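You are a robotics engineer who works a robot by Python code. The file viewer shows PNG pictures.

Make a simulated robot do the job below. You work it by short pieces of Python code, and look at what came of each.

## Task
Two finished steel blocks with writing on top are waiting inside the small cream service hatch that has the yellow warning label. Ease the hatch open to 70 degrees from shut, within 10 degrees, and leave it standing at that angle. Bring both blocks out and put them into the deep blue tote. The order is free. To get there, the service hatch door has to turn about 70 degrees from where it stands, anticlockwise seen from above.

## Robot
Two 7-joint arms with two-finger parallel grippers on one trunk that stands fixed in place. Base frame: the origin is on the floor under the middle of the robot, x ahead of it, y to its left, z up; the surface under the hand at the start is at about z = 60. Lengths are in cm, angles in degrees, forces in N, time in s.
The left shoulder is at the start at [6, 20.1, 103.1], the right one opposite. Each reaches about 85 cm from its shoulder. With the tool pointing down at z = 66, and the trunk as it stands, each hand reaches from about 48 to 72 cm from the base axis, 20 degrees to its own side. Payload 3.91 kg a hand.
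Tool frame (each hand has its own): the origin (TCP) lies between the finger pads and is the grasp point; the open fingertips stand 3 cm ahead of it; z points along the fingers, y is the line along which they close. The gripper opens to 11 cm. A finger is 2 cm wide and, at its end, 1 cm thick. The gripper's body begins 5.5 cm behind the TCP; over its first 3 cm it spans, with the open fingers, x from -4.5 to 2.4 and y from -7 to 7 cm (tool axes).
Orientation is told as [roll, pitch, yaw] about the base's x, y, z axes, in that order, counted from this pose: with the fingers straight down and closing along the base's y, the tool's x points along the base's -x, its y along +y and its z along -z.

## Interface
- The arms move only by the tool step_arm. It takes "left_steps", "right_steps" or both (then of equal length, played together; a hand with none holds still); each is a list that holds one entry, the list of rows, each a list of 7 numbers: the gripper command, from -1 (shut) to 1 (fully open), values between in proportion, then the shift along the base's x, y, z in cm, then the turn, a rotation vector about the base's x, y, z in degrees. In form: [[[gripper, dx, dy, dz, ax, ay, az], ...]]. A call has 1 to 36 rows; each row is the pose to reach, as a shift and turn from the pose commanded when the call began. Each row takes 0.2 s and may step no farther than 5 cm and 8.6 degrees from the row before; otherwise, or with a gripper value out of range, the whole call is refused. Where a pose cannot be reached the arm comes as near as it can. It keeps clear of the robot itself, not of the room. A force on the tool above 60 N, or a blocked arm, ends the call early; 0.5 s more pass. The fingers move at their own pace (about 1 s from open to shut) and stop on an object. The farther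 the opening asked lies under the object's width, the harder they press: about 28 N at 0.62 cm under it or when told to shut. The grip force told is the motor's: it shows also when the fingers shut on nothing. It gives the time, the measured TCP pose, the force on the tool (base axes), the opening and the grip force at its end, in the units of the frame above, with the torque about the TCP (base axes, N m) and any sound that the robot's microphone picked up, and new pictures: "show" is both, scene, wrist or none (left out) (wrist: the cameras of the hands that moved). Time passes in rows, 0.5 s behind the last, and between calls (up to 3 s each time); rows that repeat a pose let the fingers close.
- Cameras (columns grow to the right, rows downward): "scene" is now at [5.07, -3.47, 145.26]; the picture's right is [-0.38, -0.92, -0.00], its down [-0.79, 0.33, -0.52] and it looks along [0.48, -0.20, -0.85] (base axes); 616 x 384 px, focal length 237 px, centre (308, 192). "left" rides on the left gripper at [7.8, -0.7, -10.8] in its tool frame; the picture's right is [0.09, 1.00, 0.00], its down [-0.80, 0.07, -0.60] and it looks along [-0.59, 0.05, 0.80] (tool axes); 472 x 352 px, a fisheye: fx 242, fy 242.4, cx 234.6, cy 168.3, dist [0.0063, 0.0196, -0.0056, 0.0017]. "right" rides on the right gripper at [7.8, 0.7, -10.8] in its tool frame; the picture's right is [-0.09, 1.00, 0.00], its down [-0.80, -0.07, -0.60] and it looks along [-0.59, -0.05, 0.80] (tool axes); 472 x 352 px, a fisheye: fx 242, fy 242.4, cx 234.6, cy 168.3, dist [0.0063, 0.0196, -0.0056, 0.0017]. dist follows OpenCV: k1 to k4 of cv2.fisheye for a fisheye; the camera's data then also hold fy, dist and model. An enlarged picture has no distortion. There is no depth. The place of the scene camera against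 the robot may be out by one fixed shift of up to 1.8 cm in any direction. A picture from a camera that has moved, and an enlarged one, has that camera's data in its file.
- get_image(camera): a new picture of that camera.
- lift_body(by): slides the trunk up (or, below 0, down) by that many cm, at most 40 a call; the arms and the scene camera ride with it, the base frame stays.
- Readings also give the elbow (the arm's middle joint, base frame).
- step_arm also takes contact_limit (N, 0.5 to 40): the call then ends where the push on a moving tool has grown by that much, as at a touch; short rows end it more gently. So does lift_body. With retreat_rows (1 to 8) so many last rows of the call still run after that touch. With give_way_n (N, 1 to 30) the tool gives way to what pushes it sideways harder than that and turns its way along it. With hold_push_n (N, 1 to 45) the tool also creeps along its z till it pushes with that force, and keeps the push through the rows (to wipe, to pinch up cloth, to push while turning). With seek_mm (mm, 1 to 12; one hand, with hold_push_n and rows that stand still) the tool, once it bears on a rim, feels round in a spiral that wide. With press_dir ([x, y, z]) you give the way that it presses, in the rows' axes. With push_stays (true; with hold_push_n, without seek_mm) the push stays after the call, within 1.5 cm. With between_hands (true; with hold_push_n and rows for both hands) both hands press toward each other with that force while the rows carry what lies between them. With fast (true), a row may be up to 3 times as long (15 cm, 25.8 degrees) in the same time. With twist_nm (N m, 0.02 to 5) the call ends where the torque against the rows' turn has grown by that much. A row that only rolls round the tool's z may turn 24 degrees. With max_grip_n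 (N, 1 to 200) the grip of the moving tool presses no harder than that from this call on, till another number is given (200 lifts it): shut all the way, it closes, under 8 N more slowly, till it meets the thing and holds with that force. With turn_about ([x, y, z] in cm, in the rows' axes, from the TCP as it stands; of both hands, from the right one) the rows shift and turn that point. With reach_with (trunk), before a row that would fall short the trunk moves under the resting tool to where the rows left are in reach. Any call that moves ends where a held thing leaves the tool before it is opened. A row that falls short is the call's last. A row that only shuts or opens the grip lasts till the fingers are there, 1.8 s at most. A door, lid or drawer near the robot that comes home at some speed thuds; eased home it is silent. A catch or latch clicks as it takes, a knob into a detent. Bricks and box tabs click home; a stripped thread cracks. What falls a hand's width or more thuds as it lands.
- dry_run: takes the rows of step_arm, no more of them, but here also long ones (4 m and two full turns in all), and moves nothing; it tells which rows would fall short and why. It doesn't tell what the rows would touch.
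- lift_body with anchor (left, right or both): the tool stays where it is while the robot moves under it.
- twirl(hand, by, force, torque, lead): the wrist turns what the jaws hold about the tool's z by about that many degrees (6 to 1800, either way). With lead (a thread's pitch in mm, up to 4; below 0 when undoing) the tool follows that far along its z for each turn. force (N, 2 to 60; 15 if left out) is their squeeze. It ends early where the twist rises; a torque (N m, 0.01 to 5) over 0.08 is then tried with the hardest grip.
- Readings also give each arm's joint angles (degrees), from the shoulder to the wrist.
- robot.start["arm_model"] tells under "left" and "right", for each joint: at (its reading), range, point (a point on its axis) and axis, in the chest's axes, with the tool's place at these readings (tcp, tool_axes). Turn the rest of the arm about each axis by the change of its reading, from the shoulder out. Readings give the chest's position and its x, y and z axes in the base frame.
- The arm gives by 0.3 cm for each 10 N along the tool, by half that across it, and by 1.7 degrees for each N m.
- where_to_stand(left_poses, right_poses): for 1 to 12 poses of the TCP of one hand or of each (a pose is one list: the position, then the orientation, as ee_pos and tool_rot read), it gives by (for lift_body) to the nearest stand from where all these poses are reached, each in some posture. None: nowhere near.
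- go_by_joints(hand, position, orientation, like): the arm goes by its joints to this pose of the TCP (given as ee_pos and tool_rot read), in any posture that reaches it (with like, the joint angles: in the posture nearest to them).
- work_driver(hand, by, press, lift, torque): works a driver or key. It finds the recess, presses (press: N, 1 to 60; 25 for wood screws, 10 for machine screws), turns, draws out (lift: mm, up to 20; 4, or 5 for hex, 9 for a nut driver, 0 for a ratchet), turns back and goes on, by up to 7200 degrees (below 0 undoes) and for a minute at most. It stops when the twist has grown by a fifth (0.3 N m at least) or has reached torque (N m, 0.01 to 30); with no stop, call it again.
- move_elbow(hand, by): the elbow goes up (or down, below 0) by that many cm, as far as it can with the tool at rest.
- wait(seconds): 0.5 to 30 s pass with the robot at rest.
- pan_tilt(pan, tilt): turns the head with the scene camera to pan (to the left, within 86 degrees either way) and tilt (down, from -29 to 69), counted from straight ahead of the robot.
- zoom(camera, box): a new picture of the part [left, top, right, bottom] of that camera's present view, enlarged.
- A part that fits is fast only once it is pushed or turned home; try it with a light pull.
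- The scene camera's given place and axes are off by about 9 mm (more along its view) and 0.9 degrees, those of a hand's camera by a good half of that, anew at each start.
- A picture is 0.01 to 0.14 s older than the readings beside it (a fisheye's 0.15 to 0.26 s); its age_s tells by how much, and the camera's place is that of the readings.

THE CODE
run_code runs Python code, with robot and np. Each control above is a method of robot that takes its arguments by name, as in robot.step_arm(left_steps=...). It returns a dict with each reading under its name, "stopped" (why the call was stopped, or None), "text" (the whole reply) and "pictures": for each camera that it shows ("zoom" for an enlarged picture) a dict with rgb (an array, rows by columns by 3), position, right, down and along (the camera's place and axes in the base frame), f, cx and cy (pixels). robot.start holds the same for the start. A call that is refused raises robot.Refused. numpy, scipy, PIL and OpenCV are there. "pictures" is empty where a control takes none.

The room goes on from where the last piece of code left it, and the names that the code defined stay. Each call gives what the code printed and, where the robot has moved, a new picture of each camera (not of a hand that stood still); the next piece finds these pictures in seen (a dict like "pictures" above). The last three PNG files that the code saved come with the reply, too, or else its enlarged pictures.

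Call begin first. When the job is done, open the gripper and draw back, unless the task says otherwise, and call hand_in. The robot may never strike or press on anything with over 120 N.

Request:
begin()

```text
The code runs in /workdir/runs/start0.
time: 0.0
left_ee_pos: [43.76, -8.41, 95.8]
left_tool_rot: [0.1, 0.1, 0.0]
left_wrist_force: [0.1, -0.8, 0.1]
left_moment: [-0.04, 0.02, -0.02]
left_finger_gap: 11.01
left_gripper_force: 0.0
left_joint angles: [-42.1, 47.7, -3.6, 82.2, -14.2, 63.8, 47.2]
left_elbow: [24.53, 12.35, 130.33]
right_ee_pos: [37.56, -50.77, 102.64]
right_tool_rot: [0.1, 0.1, 0.0]
right_wrist_force: [0.2, 1.0, -0.1]
right_moment: [0.02, 0.0, 0.0]
right_finger_gap: 11.01
right_gripper_force: 0.0
right_joint angles: [32.9, 12.2, -2.2, 84.3, -16.6, 72.4, -31.5]
right_elbow: [12.07, -35.01, 132.79]
trunk travel left (down, up): [-47.5, 11.5]
chest position: [0.19, -0.12, 103.18]
chest axes: [[1.0, 0.0, -0.0017], [0.0, 1.0, 0.0014], [0.0017, -0.0014, 1.0]]
head pan, tilt: [-22.6, 58.3]
at 0 s; pictures: scene, right, left
```

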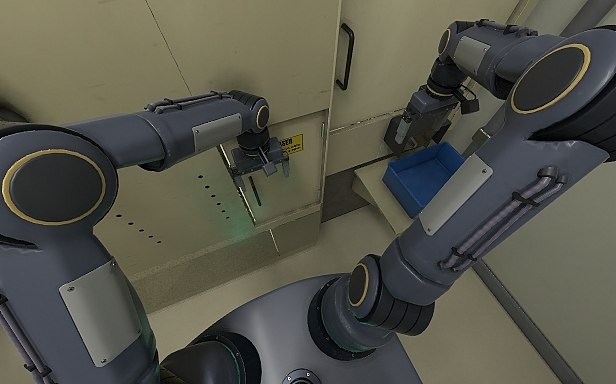

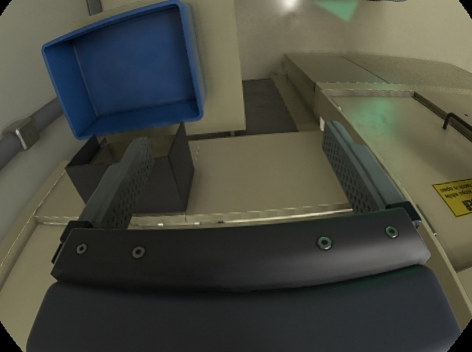

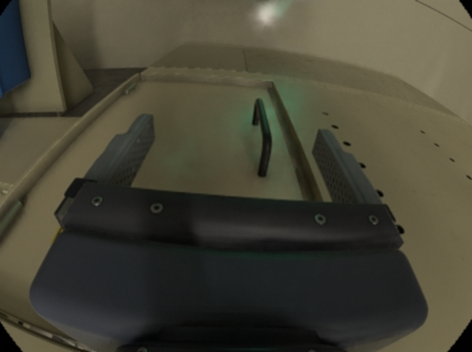

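```python
import json
from PIL import Image
s=robot.start
for k,v in s.items():
    if k!='pictures': print(k, v)
for c,p in s['pictures'].items():
    print(c,{k:v for k,v in p.items() if k!='rgb'})
z=robot.zoom(camera='scene',box=[190,90,360,270])
z=robot.zoom(camera='scene',box=[320,80,520,260])
```

```text
stopped None
text time: 0.0
left_ee_pos: [43.76, -8.41, 95.8]
left_tool_rot: [0.1, 0.1, 0.0]
left_wrist_force: [0.1, -0.8, 0.1]
left_moment: [-0.04, 0.02, -0.02]
left_finger_gap: 11.01
left_gripper_force: 0.0
left_joint angles: [-42.1, 47.7, -3.6, 82.2, -14.2, 63.8, 47.2]
left_elbow: [24.53, 12.35, 130.33]
right_ee_pos: [37.56, -50.77, 102.64]
right_tool_rot: [0.1, 0.1, 0.0]
right_wrist_force: [0.2, 1.0, -0.1]
right_moment: [0.02, 0.0, 0.0]
right_finger_gap: 11.01
right_gripper_force: 0.0
right_joint angles: [32.9, 12.2, -2.2, 84.3, -16.6, 72.4, -31.5]
right_elbow: [12.07, -35.01, 132.79]
trunk travel left (down, up): [-47.5, 11.5]
chest position: [0.19, -0.12, 103.18]
chest axes: [[1.0, 0.0, -0.0017], [0.0, 1.0, 0.0014], [0.0017, -0.0014, 1.0]]
head pan, tilt: [-22.6, 58.3]
time 0.0
left_ee_pos [43.76, -8.41, 95.8]
left_tool_rot [0.1, 0.1, 0.0]
left_wrist_force [0.1, -0.8, 0.1]
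left_moment [-0.04, 0.02, -0.02]
left_finger_gap 11.01
left_gripper_force 0.0
left_joint angles [-42.1, 47.7, -3.6, 82.2, -14.2, 63.8, 47.2]
left_elbow [24.53, 12.35, 130.33]
right_ee_pos [37.56, -50.77, 102.64]
right_tool_rot [0.1, 0.1, 0.0]
right_wrist_force [0.2, 1.0, -0.1]
right_moment [0.02, 0.0, 0.0]
right_finger_gap 11.01
right_gripper_force 0.0
right_joint angles [32.9, 12.2, -2.2, 84.3, -16.6, 72.4, -31.5]
right_elbow [12.07, -35.01, 132.79]
trunk travel left (down, up) [-47.5, 11.5]
chest position [0.19, -0.12, 103.18]
chest axes [[1.0, 0.0, -0.0017], [0.0, 1.0, 0.0014], [0.0017, -0.0014, 1.0]]
head pan, tilt [-22.6, 58.3]
arm_model {'left': {'at': [-42.08, 47.7, -3.57, 82.18, -14.23, 63.81, 47.2], 'range': [[-129.0, 129.0], [-84.0, 118.0], [-147.0, 147.0], [2.0, 152.0], [-164.0, 164.0], [-115.0, 115.0], [-172.0, 172.0]], 'point': [[5.85, 14.74, -15.11], [5.83, 20.28, 0.0], [11.38, 17.91, 8.15], [24.34, 12.38, 27.16], [30.43, 5.8, 22.78], [43.39, -8.18, 13.47], [43.41, -8.2, 6.47]], 'axis': [[-0.0016, 0.3442, 0.9389], [0.6706, 0.6968, -0.2543], [-0.5476, 0.2337, -0.8034], [0.6381, 0.7378, -0.2203], [-0.6107, 0.6592, 0.4388], [0.7338, 0.6794, 0.0006], [-0.0024, 0.0018, 1.0]], 'slides': [False, False, False, False, False, False, False], 'tcp': [43.44, -8.22, -7.03], 'tool_axes': [[-1.0, 0.0, -0.0024], [0.0, 1.0, -0.0018], [0.0024, -0.0018, -1.0]]}, 'right': {'at': [32.9, 12.19, -2.25, 84.3, -16.62, 72.37, -31.54], 'range': [[-129.0, 129.0], [-84.0, 118.0], [-147.0, 147.0], [2.0, 152.0], [-164.0, 164.0], [-115.0, 115.0], [-172.0, 172.0]], 'point': [[5.85, -14.5, -15.07], [5.83, -20.0, 0.06], [7.61, -24.48, 8.98], [11.77, -34.93, 29.8], [19.89, -39.91, 26.8], [37.13, -50.5, 20.43], [37.15, -50.51, 13.43]], 'axis': [[0.0016, 0.3416, -0.9399], [0.5428, 0.7891, 0.2877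], [0.1758, -0.4417, 0.8798], [0.5746, 0.7717, 0.2726], [0.8129, -0.4991, -0.3001], [0.5232, 0.8522, -0.0003], [0.0023, -0.0017, -1.0]], 'slides': [False, False, False, False, False, False, False], 'tcp': [37.18, -50.54, -0.07], 'tool_axes': [[-1.0, 0.0001, -0.0023], [0.0001, 1.0, -0.0017], [0.0023, -0.0017, -1.0]]}}
scene {'position': array([  5.07,  -3.47, 145.26]), 'right': array([-3.845e-01, -9.231e-01, -6.000e-04]), 'down': array([-0.7859,  0.3277, -0.5244]), 'along': array([ 0.4843, -0.2011, -0.8515]), 'f': 237.2, 'cx': 308.0, 'cy': 192.0, 'age_s': 0.031}
right {'position': array([ 29.78, -50.15, 113.63]), 'right': array([8.730e-02, 9.962e-01, 6.000e-04]), 'down': array([ 0.8014, -0.0706,  0.594 ]), 'along': array([ 0.5917, -0.0514, -0.8045]), 'f': 242.0, 'cx': 234.6, 'cy': 168.3, 'fy': 242.4, 'dist': array([ 0.0063,  0.0196, -0.0056,  0.0017]), 'model': 'fisheye', 'age_s': 0.239}
left {'position': array([ 36.04,  -9.36, 106.78]), 'right': array([-0.0887,  0.996 ,  0.0014]), 'down': array([0.802 , 0.0705, 0.593 ]), 'along': array([ 0.5906,  0.0537, -0.8052]), 'f': 242.0, 'cx': 234.6, 'cy': 168.3, 'fy': 242.4, 'dist': array([ 0.0063,  0.0196, -0.0056,  0.0017]), 'model': 'fisheye', 'age_s': 0.254}
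at 0 s; pictures: 002_zoom.png, 003_zoom.png
```

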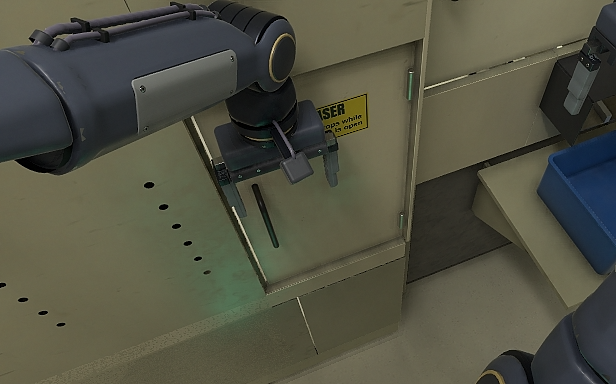

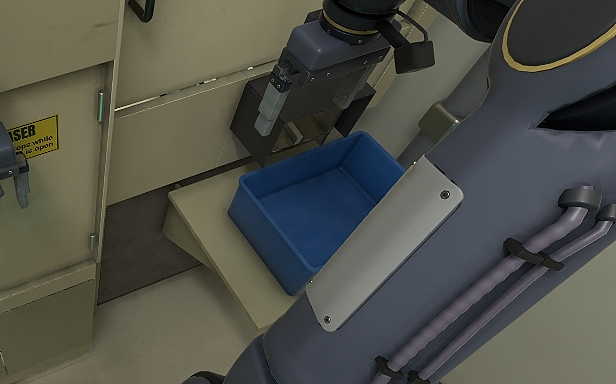

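```python
import cv2, os
from scipy.spatial.transform import Rotation as Rot
np.set_printoptions(precision=2,suppress=True)
def ray(p,u,v):
    if p.get('model')=='fisheye':
        K=np.array([[p['f'],0,p['cx']],[0,p['fy'],p['cy']],[0,0,1.]])
        x=(u-p['cx'])/p['f']; y=(v-p['cy'])/p['fy']
        td=np.hypot(x,y); k=p['dist']; t=td
        for i in range(30):
            t=td/(1+k[0]*t**2+k[1]*t**4+k[2]*t**6+k[3]*t**8)
        s=np.sin(t)/max(td,1e-9)
        d=np.array([x*s,y*s,np.cos(t)])
    else:
        d=np.array([(u-p['cx'])/p['f'],(v-p['cy'])/p.get('fy',p['f']),1.])
    w=d[0]*np.array(p['right'])+d[1]*np.array(p['down'])+d[2]*np.array(p['along'])
    return np.array(p['position'],float),w/np.linalg.norm(w)
def proj(p,X):
    d=np.array(X,float)-p['position']
    c=np.array([d@p['right'],d@p['down'],d@p['along']])
    if p.get('model')=='fisheye':
        r=np.hypot(c[0],c[1]); t=np.arctan2(r,c[2]); k=p['dist']
        td=t*(1+k[0]*t**2+k[1]*t**4+k[2]*t**6+k[3]*t**8)
        return np.array([p['cx']+p['f']*td*c[0]/r,p['cy']+p['fy']*td*c[1]/r])
    return np.array([p['cx']+p['f']*c[0]/c[2],p['cy']+p.get('fy',p['f'])*c[1]/c[2]])
def tri(*obs):
    A=np.zeros((3,3));b=np.zeros(3);rs=[]
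    for p,u,v in obs:
        o,d=ray(p,u,v);M=np.eye(3)-np.outer(d,d);A+=M;b+=M@o;rs.append((o,M))
    X=np.linalg.solve(A,b)
    return X,np.array([np.linalg.norm(M@(X-o)) for o,M in rs])
def onplane(p,u,v,ax,val):
    o,d=ray(p,u,v);return o+d*(val-o[ax])/d[ax]
def save(p,name,scale=1,gain=1):
    im=Image.fromarray(np.clip(p['rgb'].astype(float)*gain,0,255).astype(np.uint8))
    if scale!=1: im=im.resize((int(im.width*scale),int(im.height*scale)),Image.LANCZOS)
    im.save(name)
def zoom(cam,box): return robot.zoom(camera=cam,box=box)['pictures']['zoom']
S0=s['pictures']
zs1=zoom('scene',[190,90,360,270])
zl1=zoom('left',[100,40,340,220])
zr1=zoom('right',[280,40,472,240])
print({k:v for k,v in zs1.items() if k!='rgb'},zl1['rgb'].shape)
```

```text
{'position': array([  5.07,  -3.47, 145.26]), 'right': array([-0.38, -0.92, -0.  ]), 'down': array([-0.79,  0.33, -0.52]), 'along': array([ 0.48, -0.2 , -0.85]), 'f': 506.0, 'cx': 378.4, 'cy': 217.6, 'age_s': 0.031} (472, 472, 3)
at 0 s; pictures: 004_zoom.png, 005_zoom.png, 006_zoom.png
```

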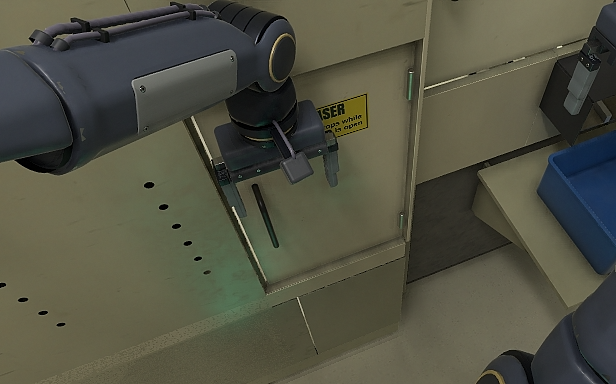

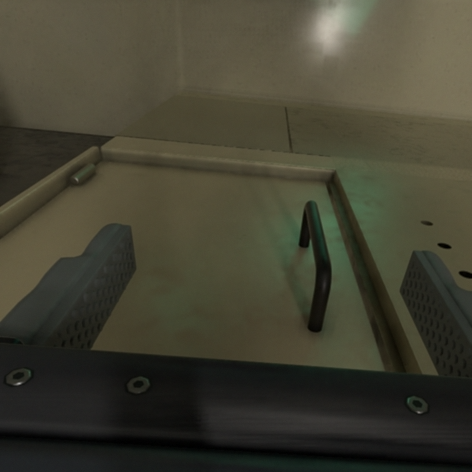

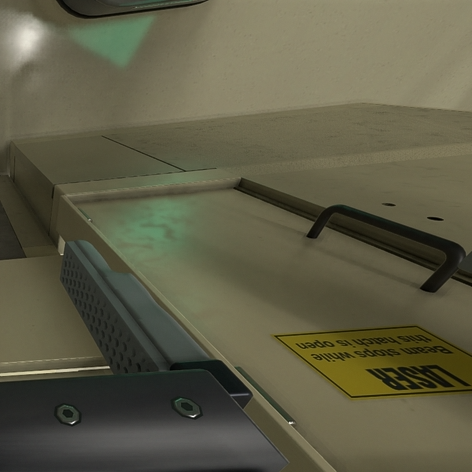

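```python
print('top mount',tri((zl1,315,329),(zr1,428,289)))
print('bot mount',tri((zl1,303,246),(zr1,312,236)))
print('bar top',tri((zl1,323,265),(zr1,455,250),(zs1,255,187)))
print('bar bot',tri((zl1,311,205),(zr1,337,209),(zs1,276,245)))
print('frame BL',tri((zl1,336,171),(zr1,242,178),(zs1,266,294)))
print('frame BR',tri((zl1,97,148),(zr1,62,195),(zs1,407,243)))
print('lower hinge',tri((zl1,82,175),(zs1,402,221)))
print('upper hinge',tri((zr1,265,397),(zs1,410,85)))
print('label',tri((zr1,274,336),(zs1,367,127)))
R0=S0['right'];Sc=S0['scene']
print('tote',tri((R0,203,120),(Sc,389,163)),tri((R0,76,139),(Sc,446,142)))
```

```text
top mount (array([50.45, -5.32, 88.11]), array([0.04, 0.04]))
bot mount (array([50.54, -5.18, 76.24]), array([0.13, 0.13]))
bar top (array([47.52, -4.23, 87.23]), array([1.41, 0.52, 1.8 ]))
bar bot (array([47.04, -3.96, 75.43]), array([1.01, 0.45, 1.  ]))
frame BL (array([49.55,  1.26, 54.77]), array([0.89, 0.34, 0.74]))
frame BR (array([ 49.85, -29.12,  53.89]), array([0.95, 0.31, 1.11]))
lower hinge (array([ 49.68, -27.29,  64.02]), array([1., 1.]))
upper hinge (array([ 51.08, -27.08,  97.41]), array([1.02, 1.02]))
label (array([ 51.63, -20.87,  90.82]), array([0.79, 0.79]))
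tote (array([ 50.25, -58.76,  67.03]), array([0.51, 0.51])) (array([  59.81, -108.03,   49.47]), array([0.42, 0.42]))
at 0 s; pictures: none, as the robot has not moved
```

```python
P={}
for i,(pa,ti) in enumerate([(0,25),(-60,55),(0,69)]):
    r=robot.pan_tilt(pan=pa,tilt=ti); P[i]=r['pictures']['scene']; save(P[i],f'p{i}.png',1.8,1.3)
    print({k:v for k,v in P[i].items() if k!='rgb'})
```

```text
{'position': array([  9.26,  -0.22, 151.38]), 'right': array([-0., -1., -0.]), 'down': array([-0.42,  0.  , -0.91]), 'along': array([ 0.91, -0.  , -0.42]), 'f': 237.2, 'cx': 308.0, 'cy': 192.0, 'age_s': 0.05}
{'position': array([  1.74,  -7.97, 145.76]), 'right': array([-0.87, -0.5 ,  0.  ]), 'down': array([-0.41,  0.71, -0.57]), 'along': array([ 0.29, -0.49, -0.82]), 'f': 237.2, 'cx': 308.0, 'cy': 192.0, 'age_s': 0.044}
{'position': array([  3.97,  -0.2 , 143.88]), 'right': array([ 0., -1., -0.]), 'down': array([-0.93,  0.  , -0.36]), 'along': array([ 0.36,  0.  , -0.93]), 'f': 237.2, 'cx': 308.0, 'cy': 192.0, 'age_s': 0.039}
at 5 s; pictures: scene, p0.png, p1.png, p2.png
```

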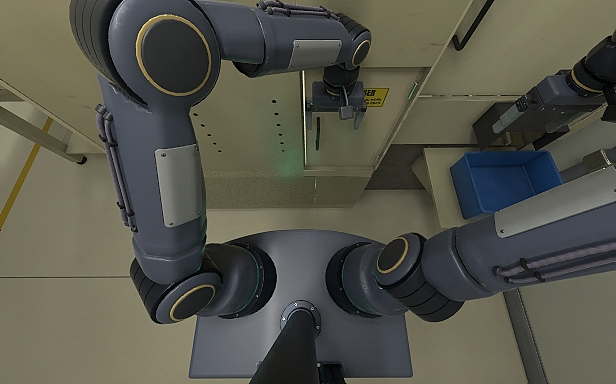

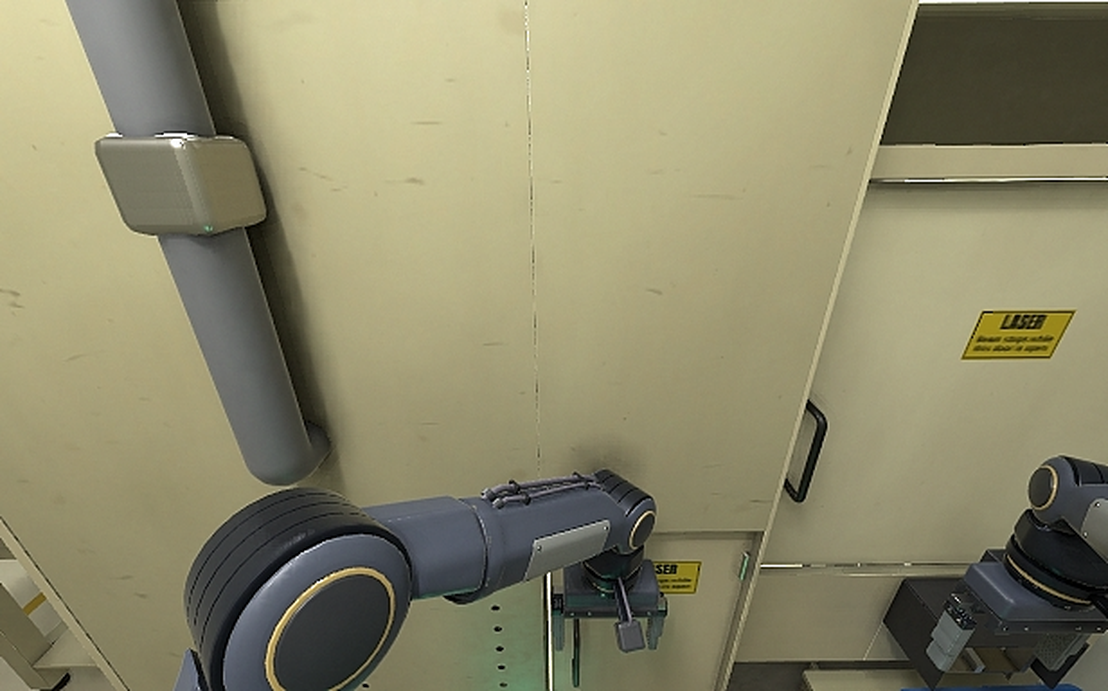

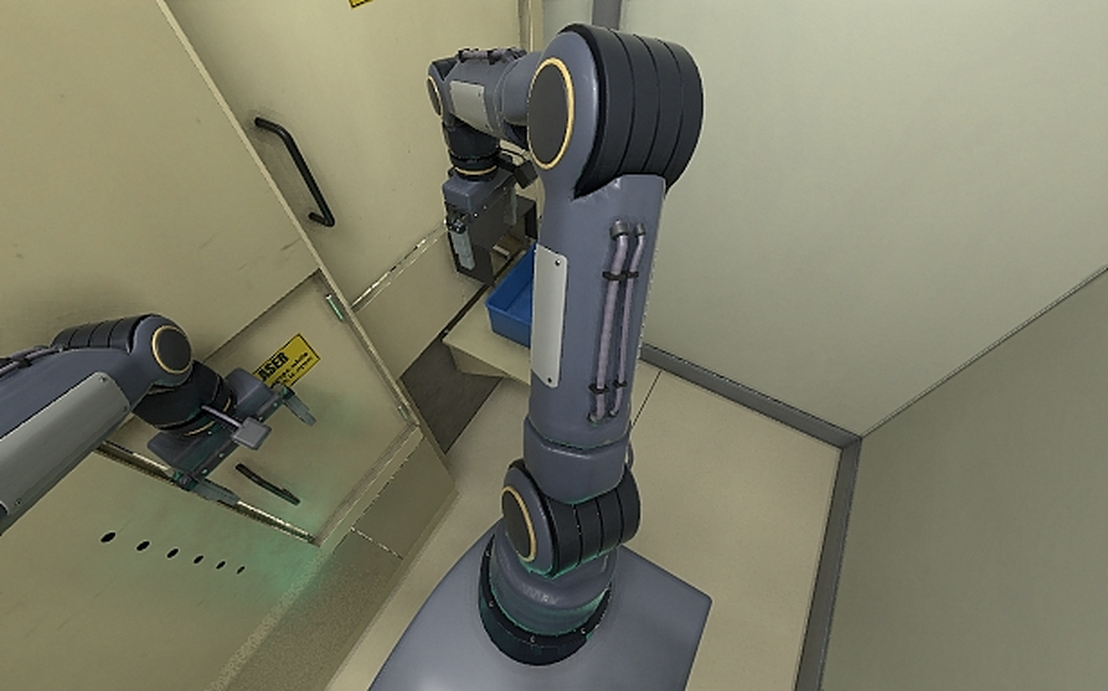

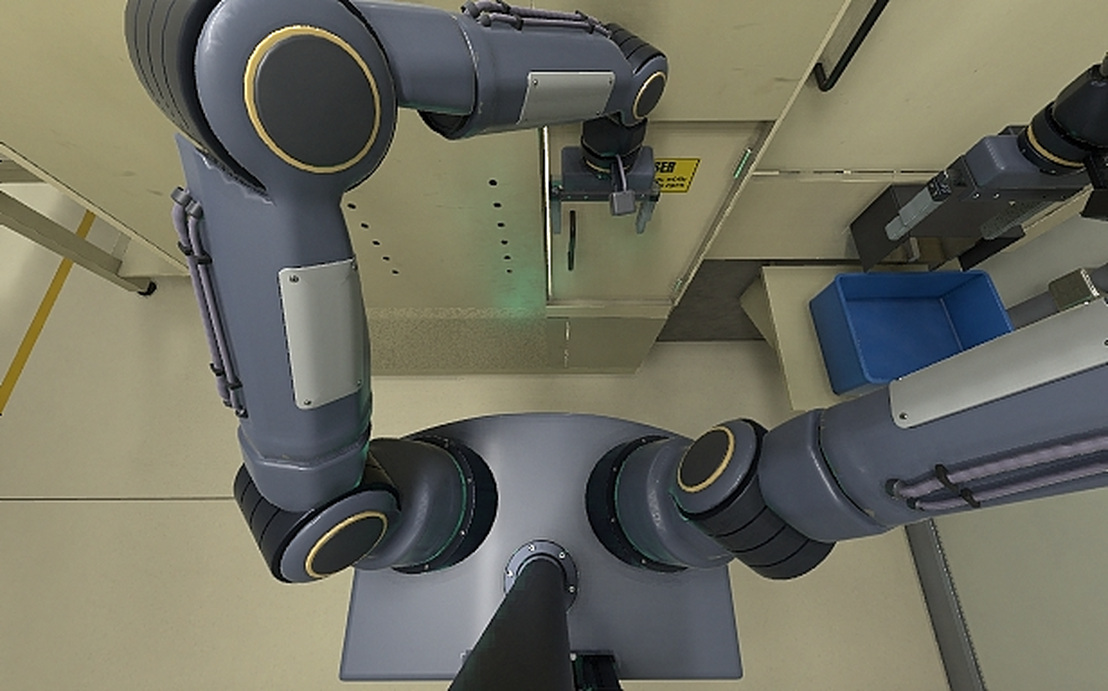

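```python
from scipy.optimize import least_squares
AM=s['arm_model']
R0t=np.diag([-1.,1,-1])
def Rof(rpy): return Rot.from_euler('xyz',rpy,degrees=True).as_matrix()@R0t
def rpyof(R): return Rot.from_matrix(R@R0t.T).as_euler('xyz',degrees=True)
def rodr(a,t):
    K=np.array([[0,-a[2],a[1]],[a[2],0,-a[0]],[-a[1],a[0],0]]);return np.eye(3)+np.sin(t)*K+(1-np.cos(t))*K@K
def fk(h,q,chest):
    m=AM[h];R=np.eye(3);t=np.zeros(3);pts=[]
    for i in range(7):
        a=np.array(m['axis'][i]);a=a/np.linalg.norm(a);p=np.array(m['point'][i])
        pts.append(R@p+t)
        Ri=rodr(a,np.radians(q[i]-m['at'][i]))
        t=R@(p-Ri@p)+t;R=R@Ri
    return R@np.array(m['tcp'])+t+chest,R@np.array(m['tool_axes']).T,np.array(pts)+chest
last=dict(s)
def upd(r):
    global last
    for k,v in r.items():
        last[k]=v
    return r
def chest(): return np.array(last['chest position'])
print(fk('left',s['left_joint angles'],chest()))
r=upd(robot.wait(seconds=0.5)); print(r['text'])
# tote corners
print('tote rim a',tri((R0,203,119),(P[2],836/1.8,273/1.8)))
print('tote rim b',tri((R0,76,139),(P[2],986/1.8,271/1.8)))
print('tote rim c',tri((R0,188,1),(P[2],866/1.8,382/1.8)))
for z in (80,85,88): print(onplane(P[2],300,229,2,z),onplane(P[2],742/1.8,680/1.8,2,z),onplane(P[2],690/1.8,440/1.8,2,z))
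print(tri((P[2],742/1.8,680/1.8),(P[1],712/1.8,599/1.8)))
print('frame TR',tri((P[2],775/1.8,121/1.8),(P[0],765/1.8,532/1.8),(P[1],320/1.8,268/1.8)), onplane(P[2],775/1.8,121/1.8,0,49.5))
```

```text
(array([43.62, -8.34, 96.14]), array([[-1., -0.,  0.],
       [-0.,  1., -0.],
       [-0., -0., -1.]]), array([[  6.04,  14.62,  88.07],
       [  6.02,  20.16, 103.18],
       [ 11.57,  17.79, 111.33],
       [ 24.52,  12.25, 130.34],
       [ 30.61,   5.68, 125.96],
       [ 43.57,  -8.3 , 116.64],
       [ 43.59,  -8.32, 109.64]]))
time: 5.3
left_ee_pos: [43.81, -8.38, 95.83]
left_tool_rot: [0.1, 0.1, 0.0]
left_wrist_force: [-0.3, -0.3, 0.1]
left_mean force: [0.08, -0.16, 0.13]
left_moment: [-0.01, 0.04, 0.05]
left_finger_gap: 11.01
left_gripper_force: 0.0
left_joint angles: [-42.0, 47.7, -3.6, 82.0, -14.2, 64.0, 47.1]
left_elbow: [24.53, 12.35, 130.33]
right_ee_pos: [37.61, -50.74, 102.63]
right_tool_rot: [0.1, 0.1, 0.0]
right_wrist_force: [-0.1, -0.7, -0.3]
right_mean force: [-0.05, 0.08, 0.02]
right_moment: [-0.01, -0.03, 0.0]
right_finger_gap: 11.01
right_gripper_force: 0.1
right_joint angles: [32.9, 12.3, -2.2, 84.2, -16.6, 72.5, -31.5]
right_elbow: [12.07, -35.01, 132.79]
trunk travel left (down, up): [-47.5, 11.5]
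chest position: [0.19, -0.12, 103.18]
chest axes: [[1.0, 0.0, -0.0017], [0.0, 1.0, 0.0014], [0.0017, -0.0014, 1.0]]
head pan, tilt: [0.0, 68.7]
tote rim a (array([ 50.64, -58.84,  66.26]), array([0.26, 0.26]))
tote rim b (array([  56.53, -101.88,   56.37]), array([0.29, 0.29]))
tote rim c (array([ 26.45, -58.13,  67.23]), array([0.01, 0.01]))
[17.97  2.07 80.  ] [-15.35 -23.2   80.  ] [ 13.82 -20.15  80.  ]
[16.88  1.89 85.  ] [-13.84 -21.4   85.  ] [ 13.05 -18.59  85.  ]
[16.22  1.78 88.  ] [-12.93 -20.32  88.  ] [ 12.58 -17.65  88.  ]
(array([-12.85, -20.96,  86.73]), array([0.49, 0.49]))
frame TR (array([ 51.76, -29.07, 102.7 ]), array([0.34, 0.34, 0.23])) [ 49.5  -27.73 104.23]
at 5 s; pictures: scene
```

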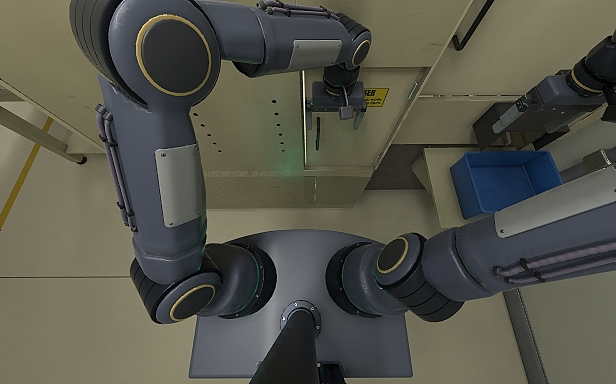

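```python
print('pipe',onplane(P[0],280/1.8,485/1.8,0,44),onplane(P[0],130/1.8,0,0,44))
def pose(h): return np.array(last[h+'_ee_pos']),Rof(last[h+'_tool_rot'])
def rows_to(h,wps,g,step=2.5,astep=5.0,frm=None):
    p0,Rr0=pose(h) if frm is None else frm
    rows=[];pp,Rp=p0,Rr0
    for p,R in wps:
        p=np.array(p,float); R=Rp if R is None else R
        rv=Rot.from_matrix(R@Rp.T).as_rotvec()
        n=max(1,int(np.ceil(max(np.linalg.norm(p-pp)/step,np.degrees(np.linalg.norm(rv))/astep))))
        for i in range(1,n+1):
            f=i/n;Ri=Rot.from_rotvec(rv*f).as_matrix()@Rp
            rows.append([g]+list(pp+(p-pp)*f-p0)+list(np.degrees(Rot.from_matrix(Ri@Rr0.T).as_rotvec())))
        pp,Rp=p,R
    return [[float(x) for x in r] for r in rows]
def brief(r,hs=('left','right')):
    print('stopped:',r.get('stopped'),'t',r.get('time'),'chest',r.get('chest position'))
    for h in hs:
        print(' ',h,r[h+'_ee_pos'],r[h+'_tool_rot'],'F',r[h+'_wrist_force'],'M',r[h+'_moment'],'gap',r[h+'_finger_gap'],r[h+'_gripper_force'],'q',r[h+'_joint angles'],'elb',r[h+'_elbow'])
    known=('time','left_','right_','trunk','chest','head')
    for l in r['text'].split('\n'):
        if not l.startswith(known): print('  >',l)
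def move(h,wps,g,step=2.5,astep=5.0,**kw):
    rows=rows_to(h,wps,g,step,astep)
    r=upd(robot.step_arm(**{h+'_steps':[rows]},**kw)); brief(r,(h,)); return r
def dry(h,wps,g,step=2.5,astep=5.0):
    rows=rows_to(h,wps,g,step,astep)
    r=robot.dry_run(**{h+'_steps':[rows]}); print(len(rows),r['text']); return r
def img(c): return robot.get_image(camera=c)['pictures'][c]
dry('left',[([38,4,96],Rof([0,-20,-20]))],1)
```

```text
pipe [ 44.    28.89 118.84] [ 44.    27.37 160.  ]
6 every row is in reach
at 5 s; pictures: scene
```

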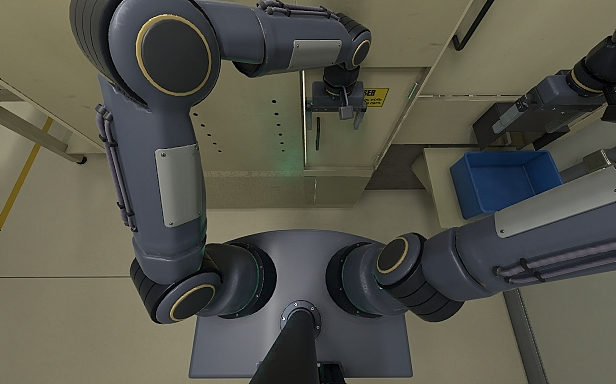

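```python
r=move('left',[([38,6,94],Rof([0,-15,-35]))],1)
L1=img('left');C1=img('scene')
zl2=zoom('left',[100,20,360,220])
zs2=zoom('scene',[280,50,440,190])
```

```text
stopped: None t 8.0 chest [0.16, -0.07, 103.18]
  left [37.86, 5.99, 94.04] [-0.1, -15.3, -35.0] F [0.1, -0.1, -0.2] M [0.02, -0.01, 0.0] gap 11.01 0.0 q [-28.0, 21.2, -1.0, 122.5, -28.2, 33.1, 13.2] elb [16.87, 25.47, 134.7]
  > left joints allow a turn about the tool's z of: [220.0, -240.0]
at 8 s; pictures: scene, left, 018_zoom.png, 019_zoom.png
```

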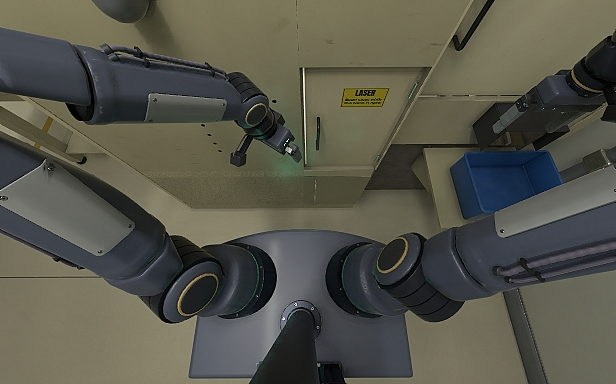

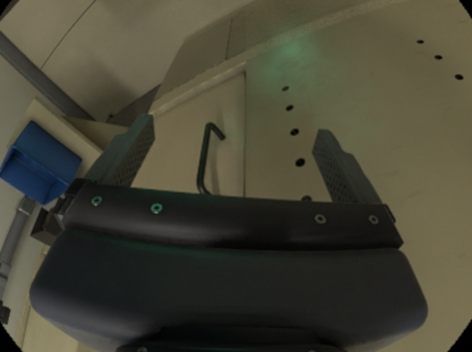

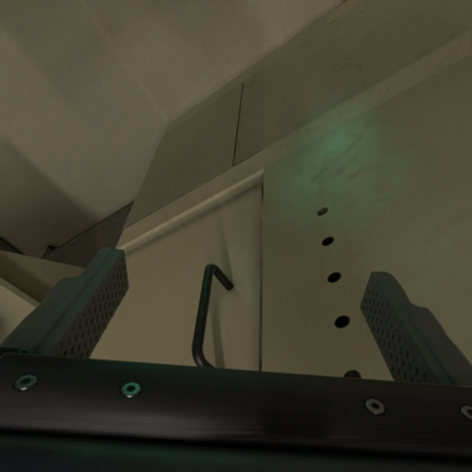

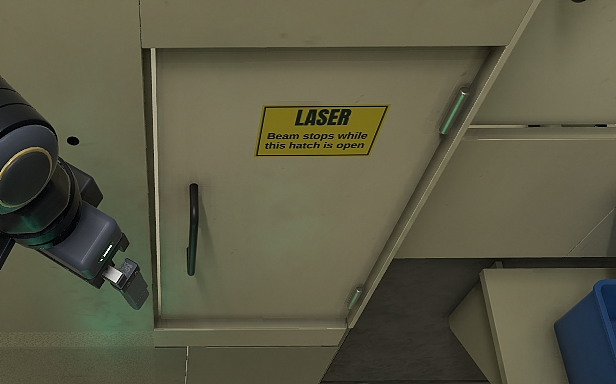

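```python
print('bot mount',tri((zl1,303,246),(zr1,312,236),(zl2,230,288)))
print('bot bend',tri((zl1,311,206),(zr1,336,210),(zl2,210,269)))
print('top bend',tri((zl1,323,268),(zr1,455,250),(zl2,197,353)))
print('frame BL',tri((zl1,336,171),(zr1,242,178),(zl2,263,168)))
print('frame BR',tri((zl1,97,148),(zr1,62,195)))
for n,(u,v) in dict(hingeU_top=(464,92),hingeU_bot=(443,135),hingeL_top=(359,289),hingeL_bot=(349,309)).items(): print(n,onplane(zs2,u,v,0,50))
print('lower hinge',onplane(zl1,82,175,0,50),'upper',onplane(zr1,265,397,0,50))
for n,(u,v) in dict(doorTL=(156,48),doorBL=(161,318),doorTR=(490,47),doorBR=(342,318)).items(): print(n,onplane(zs2,u,v,0,50.6))
for n,(u,v) in dict(frameTL=(142,48),frameBL=(155,328),frameTR=(506,46),frameBR=(347,328)).items(): print(n,onplane(zs2,u,v,0,49))
print('handle by scene',onplane(zs2,194,187,0,47),onplane(zs2,191,272,0,47))

def ik(h,p,R,ch,q0,w=0.002):
    rng=np.array(AM[h]['range'])
    def f(q):
        t,Rr,pts=fk(h,q,ch)
        return np.r_[t-p,20*Rot.from_matrix(Rr@R.T).as_rotvec(),w*(q-q0)]
    so=least_squares(f,np.clip(q0,rng[:,0]+3.1,rng[:,1]-3.1),bounds=(rng[:,0]+3,rng[:,1]-3),max_nfev=60)
    return so.x,np.linalg.norm(so.fun[:6])
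H=np.array([50.0,-27.3]); B0=np.array([47.0,-5.0])
def Rz(a): return Rot.from_euler('z',a,degrees=True).as_matrix()
def barpos(a,z,B=None):
    B=B0 if B is None else B
    v=Rz(a)[:2,:2]@(B-H)+H; return np.array([v[0],v[1],z])
for dz in (0,-15,-30,-40):
  for th in (45,60,90):
    ch=np.array([0.19,-0.12,103.18+dz]);q=np.array(s['right_joint angles'],float);out=[]
    for a in (0,15,30,45,60,78):
        q,e=ik('right',barpos(a,84),Rof([0,-th,a]),ch,q)
        pts=fk('right',q,ch)[2]
        out.append((a,round(e,1),q.round().astype(int).tolist(),pts[3].round().astype(int).tolist()))
    print(dz,th)
    for o in out[::1]: print('   ',o)
```

```text
bot mount (array([50.97, -4.61, 75.48]), array([0.47, 0.29, 0.32]))
bot bend (array([47.23, -4.58, 76.11]), array([0.43, 0.24, 0.29]))
top bend (array([47.05, -4.69, 86.72]), array([0.57, 0.42, 0.4 ]))
frame BL (array([49.53,  0.56, 55.98]), array([0.33, 0.31, 0.18]))
frame BR (array([ 49.77, -29.58,  55.22]), array([0.05, 0.05]))
hingeU_top [ 50.   -26.88  99.09]
hingeU_bot [ 50.   -27.1   93.78]
hingeL_top [ 50.   -27.11  64.15]
hingeL_bot [ 50.   -27.25  58.3 ]
lower hinge [ 50.   -27.7   65.14] upper [ 50.   -29.1   99.39]
doorTL [ 50.6    0.72 103.22]
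doorBL [50.6   0.65 54.28]
doorTR [ 50.6  -27.37 103.3 ]
doorBR [ 50.6  -27.28  54.28]
frameTL [ 49.     1.83 104.61]
frameBL [49.    1.57 54.05]
frameTR [ 49.   -27.69 104.79]
frameBR [ 49.   -27.96  54.04]
handle by scene [47.   -2.96 89.79] [47.   -3.24 73.54]
0 45
    (0, np.float64(0.0), [-36, 52, -11, 123, 45, -38, -24], [28, -13, 128])
    (15, np.float64(0.0), [-26, 47, -7, 137, 21, -45, -20], [28, -18, 129])
    (30, np.float64(0.0), [-12, 42, -7, 147, -7, -47, -22], [28, -24, 128])
    (45, np.float64(0.4), [7, 35, -12, 149, -47, -40, -21], [25, -32, 129])
    (60, np.float64(0.0), [14, 29, -25, 144, -93, -41, -4], [22, -34, 130])
    (78, np.float64(0.0), [14, 31, -39, 130, -128, -55, 7], [23, -34, 129])
0 60
    (0, np.float64(0.0), [-27, 59, -2, 127, 35, -66, -18], [32, -14, 124])
    (15, np.float64(0.0), [-21, 58, -5, 140, 12, -73, -14], [33, -16, 124])
    (30, np.float64(0.1), [-11, 57, -16, 149, -20, -79, -17], [34, -21, 122])
    (45, np.float64(0.1), [0, 53, -33, 149, -60, -78, -19], [33, -27, 122])
    (60, np.float64(0.0), [6, 49, -48, 141, -92, -78, -15], [32, -30, 123])
    (78, np.float64(0.0), [9, 51, -57, 125, -117, -85, -10], [32, -31, 122])
0 90
    (0, np.float64(0.0), [-15, 80, 4, 121, 17, -112, -18], [38, -14, 112])
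    (15, np.float64(0.0), [-46, 92, -27, 133, 28, -112, 25], [30, 3, 110])
    (30, np.float64(2.4), [-65, 115, -39, 141, 40, -112, 60], [19, 11, 99])
    (45, np.float64(9.2), [-69, 115, -39, 148, 36, -112, 61], [17, 12, 100])
    (60, np.float64(16.5), [-66, 115, -45, 149, 23, -112, 57], [19, 11, 99])
    (78, np.float64(0.0), [23, 67, -48, 112, -120, -112, -18], [35, -36, 111])
-15 45
    (0, np.float64(0.0), [-7, 29, 32, 121, -97, 50, 104], [22, -28, 117])
    (15, np.float64(0.0), [-1, 17, 33, 134, -101, 33, 99], [16, -31, 119])
    (30, np.float64(0.0), [6, 1, 27, 143, -103, 8, 84], [7, -32, 120])
    (45, np.float64(0.0), [18, -10, 16, 146, -128, -21, 82], [0, -30, 120])
    (60, np.float64(0.0), [26, -12, 2, 141, -141, -46, 66], [0, -29, 120])
    (78, np.float64(0.0), [33, -3, -6, 127, -154, -67, 49], [4, -31, 120])
-15 60
    (0, np.float64(0.0), [6, 41, 50, 128, -124, 72, 119], [28, -31, 111])
    (15, np.float64(0.0), [19, 30, 57, 142, -133, 57, 119], [22, -35, 114])
    (30, np.float64(1.1), [61, 22, 83, 149, -144, 29, 111], [12, -41, 114])
    (45, np.float64(1.1), [108, 29, 107, 149, -158, -4, 98], [1, -45, 111])
    (60, np.float64(0.2), [126, 32, 105, 143, -161, -34, 78], [-5, -44, 110])
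    (78, np.float64(0.0), [119, 21, 84, 126, -161, -66, 56], [0, -41, 114])
-15 90
    (0, np.float64(0.0), [-26, 50, 6, 133, 30, -95, -22], [29, -17, 113])
    (15, np.float64(0.0), [-22, 46, 0, 148, 8, -99, -17], [29, -19, 113])
    (30, np.float64(3.6), [-25, 53, -39, 149, -37, -112, -1], [31, -16, 111])
    (45, np.float64(2.0), [-11, 46, -56, 149, -81, -112, -7], [30, -24, 112])
    (60, np.float64(0.0), [-2, 40, -64, 142, -108, -112, -7], [28, -28, 113])
    (78, np.float64(0.0), [14, 34, -52, 123, -129, -112, 2], [25, -34, 113])
-30 45
    (0, np.float64(0.0), [-21, 13, 23, 105, -62, 54, 69], [13, -29, 105])
    (15, np.float64(0.0), [-19, -1, 20, 116, -47, 42, 47], [6, -32, 105])
    (30, np.float64(0.0), [-30, -14, 3, 123, -24, 38, 11], [-1, -35, 103])
    (45, np.float64(0.0), [-44, -26, -17, 125, -11, 47, -19], [-5, -40, 98])
    (60, np.float64(0.0), [-53, -36, -31, 121, -8, 63, -40], [-6, -44, 94])
    (78, np.float64(0.0), [-63, -42, -46, 111, -10, 83, -59], [-4, -48, 90])
-30 60
    (0, np.float64(0.0), [-14, 13, 32, 115, -89, 52, 93], [13, -30, 105])
    (15, np.float64(0.0), [-13, -4, 27, 127, -78, 30, 77], [4, -32, 105])
    (30, np.float64(0.0), [-43, -20, -10, 133, -47, 21, 31], [-2, -38, 100])
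    (45, np.float64(0.0), [-68, -41, -32, 134, -35, 37, 0], [-2, -48, 90])
    (60, np.float64(0.0), [-76, -58, -38, 127, -28, 59, -20], [-1, -52, 80])
    (78, np.float64(0.0), [-83, -68, -43, 113, -23, 84, -37], [2, -54, 74])
-30 90
    (0, np.float64(0.0), [-28, 20, 15, 130, 45, -71, -45], [16, -26, 105])
    (15, np.float64(0.0), [-24, 5, 13, 143, 28, -56, -35], [9, -31, 105])
    (30, np.float64(0.8), [-31, -15, -12, 149, -15, -33, -10], [-2, -36, 102])
    (45, np.float64(0.0), [-21, -27, -29, 149, -86, -41, 40], [-8, -36, 100])
    (60, np.float64(0.0), [-16, -24, -45, 138, -118, -70, 54], [-7, -34, 101])
    (78, np.float64(0.0), [-45, -21, -80, 120, -135, -92, 59], [-3, -39, 100])
-40 45
    (0, np.float64(0.0), [-24, 12, 25, 88, -54, 67, 55], [12, -29, 95])
    (15, np.float64(0.0), [-23, -1, 22, 99, -38, 58, 35], [5, -32, 95])
    (30, np.float64(0.0), [-29, -14, 9, 105, -19, 56, 8], [-1, -35, 93])
    (45, np.float64(0.0), [-37, -23, -5, 107, -7, 63, -18], [-4, -38, 90])
    (60, np.float64(0.0), [-45, -29, -20, 104, -1, 76, -39], [-5, -41, 87])
    (78, np.float64(0.0), [-56, -31, -38, 94, 1, 94, -59], [-4, -44, 86])
-40 60
    (0, np.float64(0.0), [-19, 8, 31, 101, -72, 58, 71], [11, -30, 95])
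    (15, np.float64(0.0), [-21, -7, 22, 111, -52, 41, 49], [2, -33, 94])
    (30, np.float64(0.0), [-39, -20, 0, 116, -28, 38, 15], [-3, -38, 90])
    (45, np.float64(0.0), [-57, -33, -18, 116, -17, 48, -10], [-4, -44, 85])
    (60, np.float64(0.0), [-68, -43, -29, 111, -12, 65, -26], [-3, -49, 79])
    (78, np.float64(0.0), [-80, -51, -39, 99, -10, 87, -40], [1, -52, 74])
-40 90
    (0, np.float64(0.0), [68, -52, 82, 119, 25, -14, 8], [-4, -4, 91])
    (15, np.float64(0.0), [43, -32, 65, 131, 5, -19, 4], [-7, -19, 94])
    (30, np.float64(0.0), [-10, -27, 14, 136, -31, -13, 18], [-9, -33, 91])
    (45, np.float64(0.0), [4, -34, 1, 135, -99, -45, 75], [-13, -29, 90])
    (60, np.float64(0.0), [3, -29, -18, 126, -114, -74, 76], [-11, -29, 91])
    (78, np.float64(0.0), [3, -14, -33, 110, -121, -107, 70], [-2, -31, 94])
at 8 s; pictures: none, as the robot has not moved
```

```python
r=move('left',[([35,22,88],Rof([0,-15,-35]))],1)
H=np.array([50.0,-28.4]); B0=np.array([46.8,-4.7])
for th in (35,42):
    wps=[([36,-30,98],Rof([0,-10,0])),([38,-5,91],Rof([0,-th,0])),(barpos(0,83.5),None)]
    wps+=[(barpos(a,83.5),Rof([0,-th,a])) for a in range(8,81,8)]
    dry('right',wps,0,step=4.5,astep=8.5)
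```

```text
stopped: None t 9.9 chest [0.14, 0.01, 103.07]
  left [35.03, 21.82, 88.08] [-0.1, -14.7, -35.1] F [-0.4, 1.4, 0.0] M [-0.01, -0.03, -0.02] gap 11.01 0.0 q [2.5, 14.5, -4.7, 133.9, -25.2, 20.0, -21.3] elb [14.44, 31.63, 133.71]
  > left joints allow a turn about the tool's z of: [190.0, -280.0]
24 every row is in reach
24 right hand would fall short: row 20, 21 (row 20: the arm would meet the robot's body; short by 2.6 cm and 6.0 degrees; another posture of the arm reaches the last pose; with reach_with the robot looks for a place from which the rows are in reach)
at 10 s; pictures: scene, left
```

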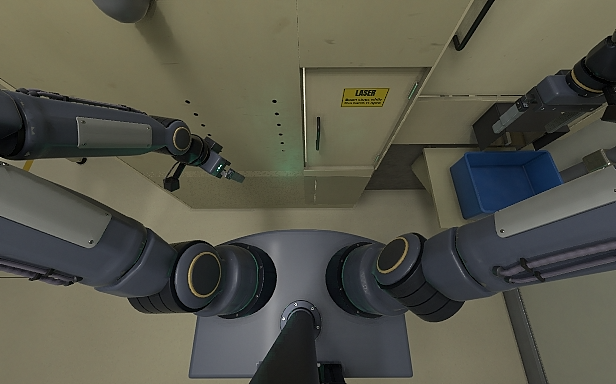

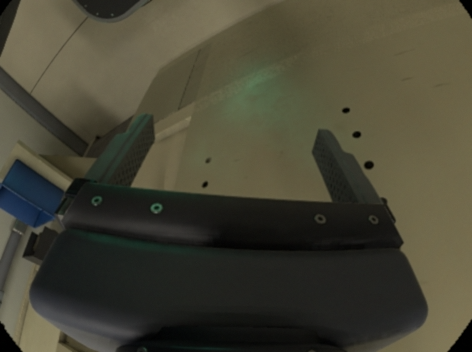

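```python
r=upd(robot.lift_body(by=-8)); brief(r)
for th in (35,42):
    wps=[([36,-30,94],Rof([0,-10,0])),([38,-5,91],Rof([0,-th,0])),(barpos(0,83.5),None)]
    wps+=[(barpos(a,83.5),Rof([0,-th,a])) for a in range(8,81,8)]
    dry('right',wps,0,step=4.5,astep=8.5)
```

```text
stopped: None t 11.4 chest [0.04, -0.1, 95.13]
  left [34.96, 21.92, 80.13] [0.0, -14.6, -35.1] F [-0.2, -0.1, -0.4] M [0.0, 0.0, 0.02] gap 11.01 0.1 q [2.0, 14.4, -4.9, 133.8, -25.3, 20.2, -20.9] elb [14.39, 31.3, 125.75]
  right [37.59, -50.66, 94.92] [0.1, 0.1, 0.0] F [-0.4, -0.4, 0.2] M [-0.01, 0.01, 0.01] gap 11.01 0.1 q [33.5, 12.3, -1.5, 84.1, -16.8, 72.6, -31.4] elb [12.3, -35.04, 124.78]
24 every row is in reach
24 every row is in reach
at 11 s; pictures: scene, right, left
```

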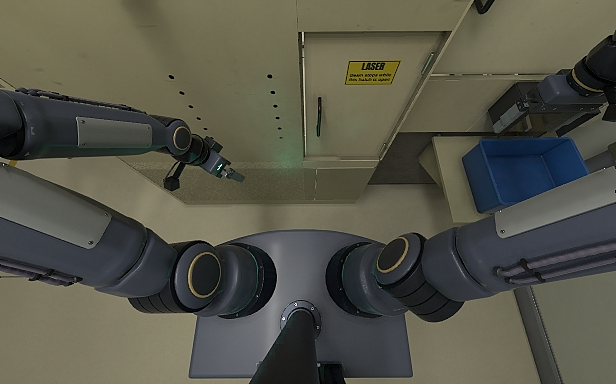

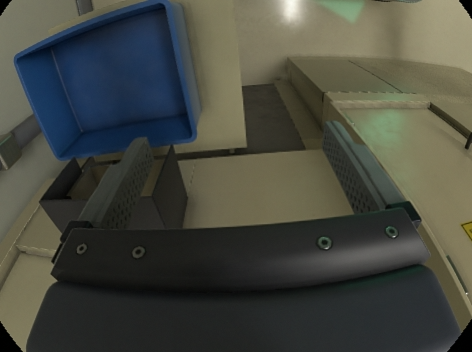

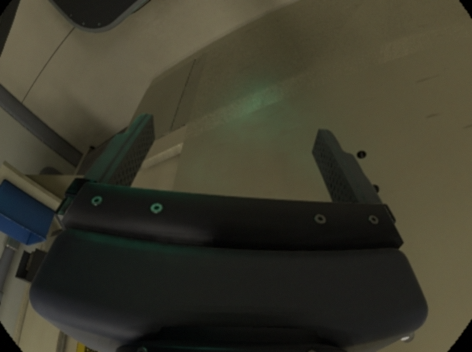

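```python
R1=seen['right']; C2=seen['scene']
r=move('right',[([36,-28,94],Rof([0,-15,0]))],0.1)
R2=img('right'); zr2=zoom('right',[150,30,450,230])
r=move('right',[([39,-4.7,90],Rof([0,-38,0]))],0.1)
R3=img('right'); zr3=zoom('right',[120,30,360,230])
```

```text
stopped: None t 13.9 chest [0.01, -0.06, 95.13]
  right [35.82, -28.27, 93.85] [-0.3, -15.1, 0.0] F [0.0, 0.1, 0.0] M [-0.03, -0.01, 0.0] gap 6.05 0.0 q [17.2, -6.6, 13.3, 121.9, -22.7, 49.5, 6.2] elb [2.64, -30.23, 127.02]
  > right joints allow a turn about the tool's z of: [170.0, -180.0]
stopped: None t 17.1 chest [0.08, -0.05, 95.03]
  right [39.11, -4.51, 90.11] [0.3, -38.1, 0.2] F [-0.4, -1.2, -0.5] M [0.0, 0.0, 0.05] gap 6.05 0.1 q [-14.0, 22.5, 32.5, 129.3, -82.9, 50.0, 103.8] elb [18.55, -27.8, 125.47]
  > right joints allow a turn about the tool's z of: [70.0, -270.0]
at 17 s; pictures: scene, right, 031_zoom.png, 034_zoom.png
```

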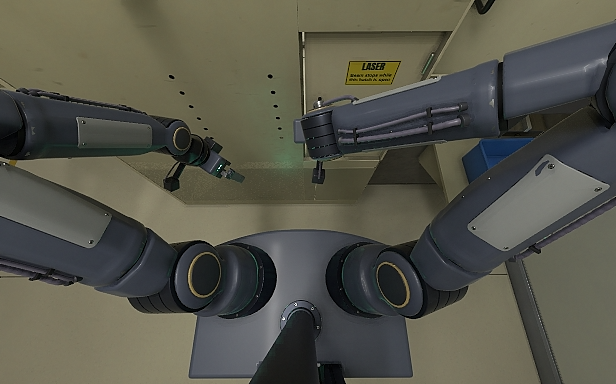

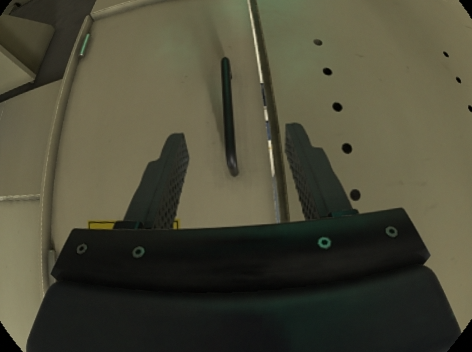

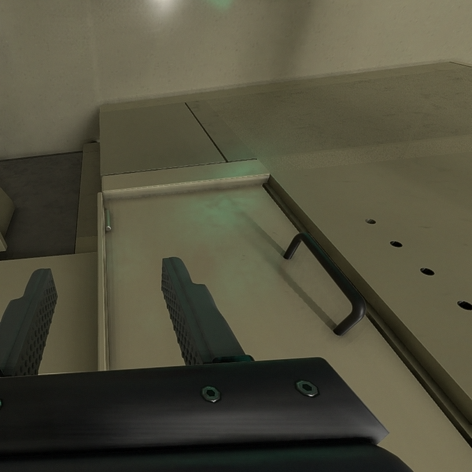

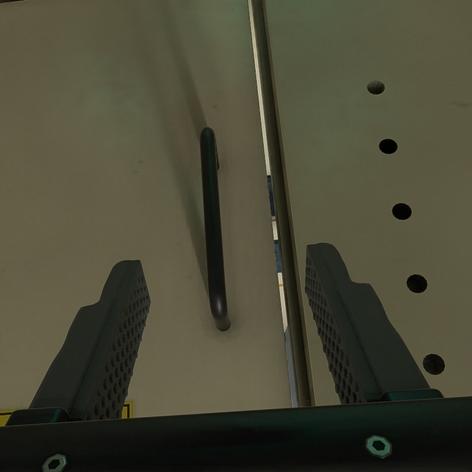

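```python
print('top mount',tri((zr2,338,331),(zr3,223,325)))
print('top bend',tri((zr2,359,309),(zr3,219,311)))
print('bot bend',tri((zr2,300,238),(zr3,207,133)))
print('bot mount',tri((zr2,287,256),(zr3,214,166)))
print('low hinge',tri((zr2,108,220),(R3,85,44)))
print('up hinge',onplane(R3,51,260,0,50))
```

```text
top mount (array([50.32, -4.93, 87.73]), array([0.08, 0.08]))
top bend (array([46.78, -4.98, 87.68]), array([0.06, 0.06]))
bot bend (array([46.94, -5.  , 76.07]), array([0.27, 0.27]))
bot mount (array([50.32, -4.89, 75.78]), array([0.08, 0.08]))
low hinge (array([ 50.07, -28.68,  63.92]), array([0.21, 0.21]))
up hinge [ 50.   -28.54  97.33]
at 17 s; pictures: none, as the robot has not moved
```

```python
H=np.array([49.9,-28.6]); B0=np.array([46.7,-4.9])
r=move('right',[([42.5,-4.9,86],Rof([0,-38,0]))],0.0)
r=move('right',[([46.7,-4.9,83.3],Rof([0,-38,0]))],0.0,step=1,contact_limit=6)
z=zoom('right',[140,40,340,240])
```

```text
stopped: None t 18.3 chest [0.13, 0.24, 95.15]
  right [42.47, -4.86, 85.95] [0.2, -37.9, -0.3] F [0.5, -0.6, -0.2] M [0.01, 0.0, 0.01] gap 5.57 0.2 q [-11.0, 31.4, 28.4, 127.1, -95.5, 48.4, 110.4] elb [23.7, -26.97, 123.62]
  > right joints allow a turn about the tool's z of: [60.0, -280.0]
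stopped: None t 20.8 chest [0.15, 0.24, 95.15]
  right [46.75, -4.84, 83.29] [-0.5, -37.8, 0.1] F [0.5, 0.3, -0.3] M [0.04, -0.02, 0.01] gap 5.57 0.2 q [-9.3, 38.6, 24.7, 120.7, -101.3, 46.8, 109.6] elb [26.71, -26.33, 121.44]
  > right joints allow a turn about the tool's z of: [60.0, -280.0]
at 21 s; pictures: scene, right, 038_zoom.png
```

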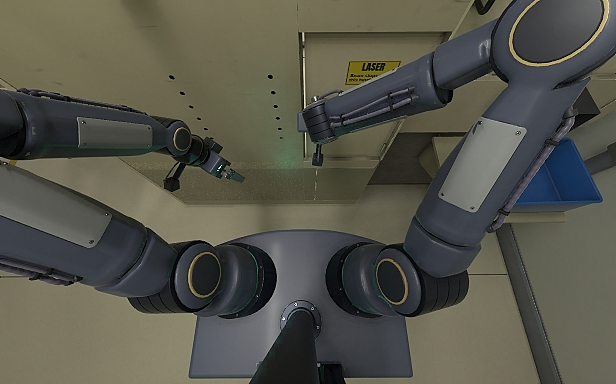

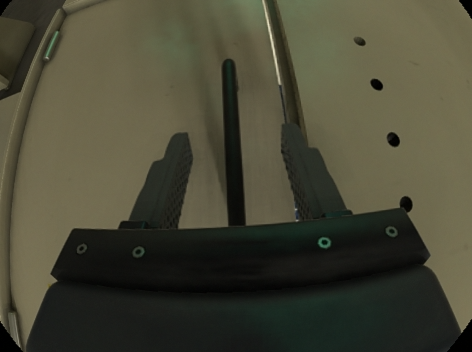

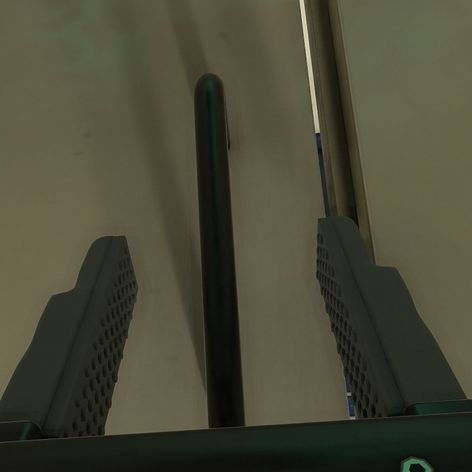

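```python
def hold(h,g,n=3,**kw):
    r=upd(robot.step_arm(**{h+'_steps':[[[g,0,0,0,0,0,0]]*n]},**kw)); brief(r,(h,)); return r
r=hold('right',-1,5)
dry('right',[(barpos(a,83.3),Rof([0,-38,a])) for a in range(4,81,4)],-1,step=4.5,astep=8.5)
```

```text
stopped: None t 22.8 chest [0.15, 0.21, 95.15]
  right [46.83, -4.98, 83.26] [0.0, -37.8, -0.2] F [0.3, -3.7, -0.2] M [0.19, 0.2, 0.04] gap 0.99 27.8 q [-9.0, 38.4, 24.7, 120.7, -101.2, 46.4, 109.5] elb [26.73, -26.2, 121.17]
  > right joints allow a turn about the tool's z of: [60.0, -280.0]
20 every row is in reach
at 23 s; pictures: scene, right
```

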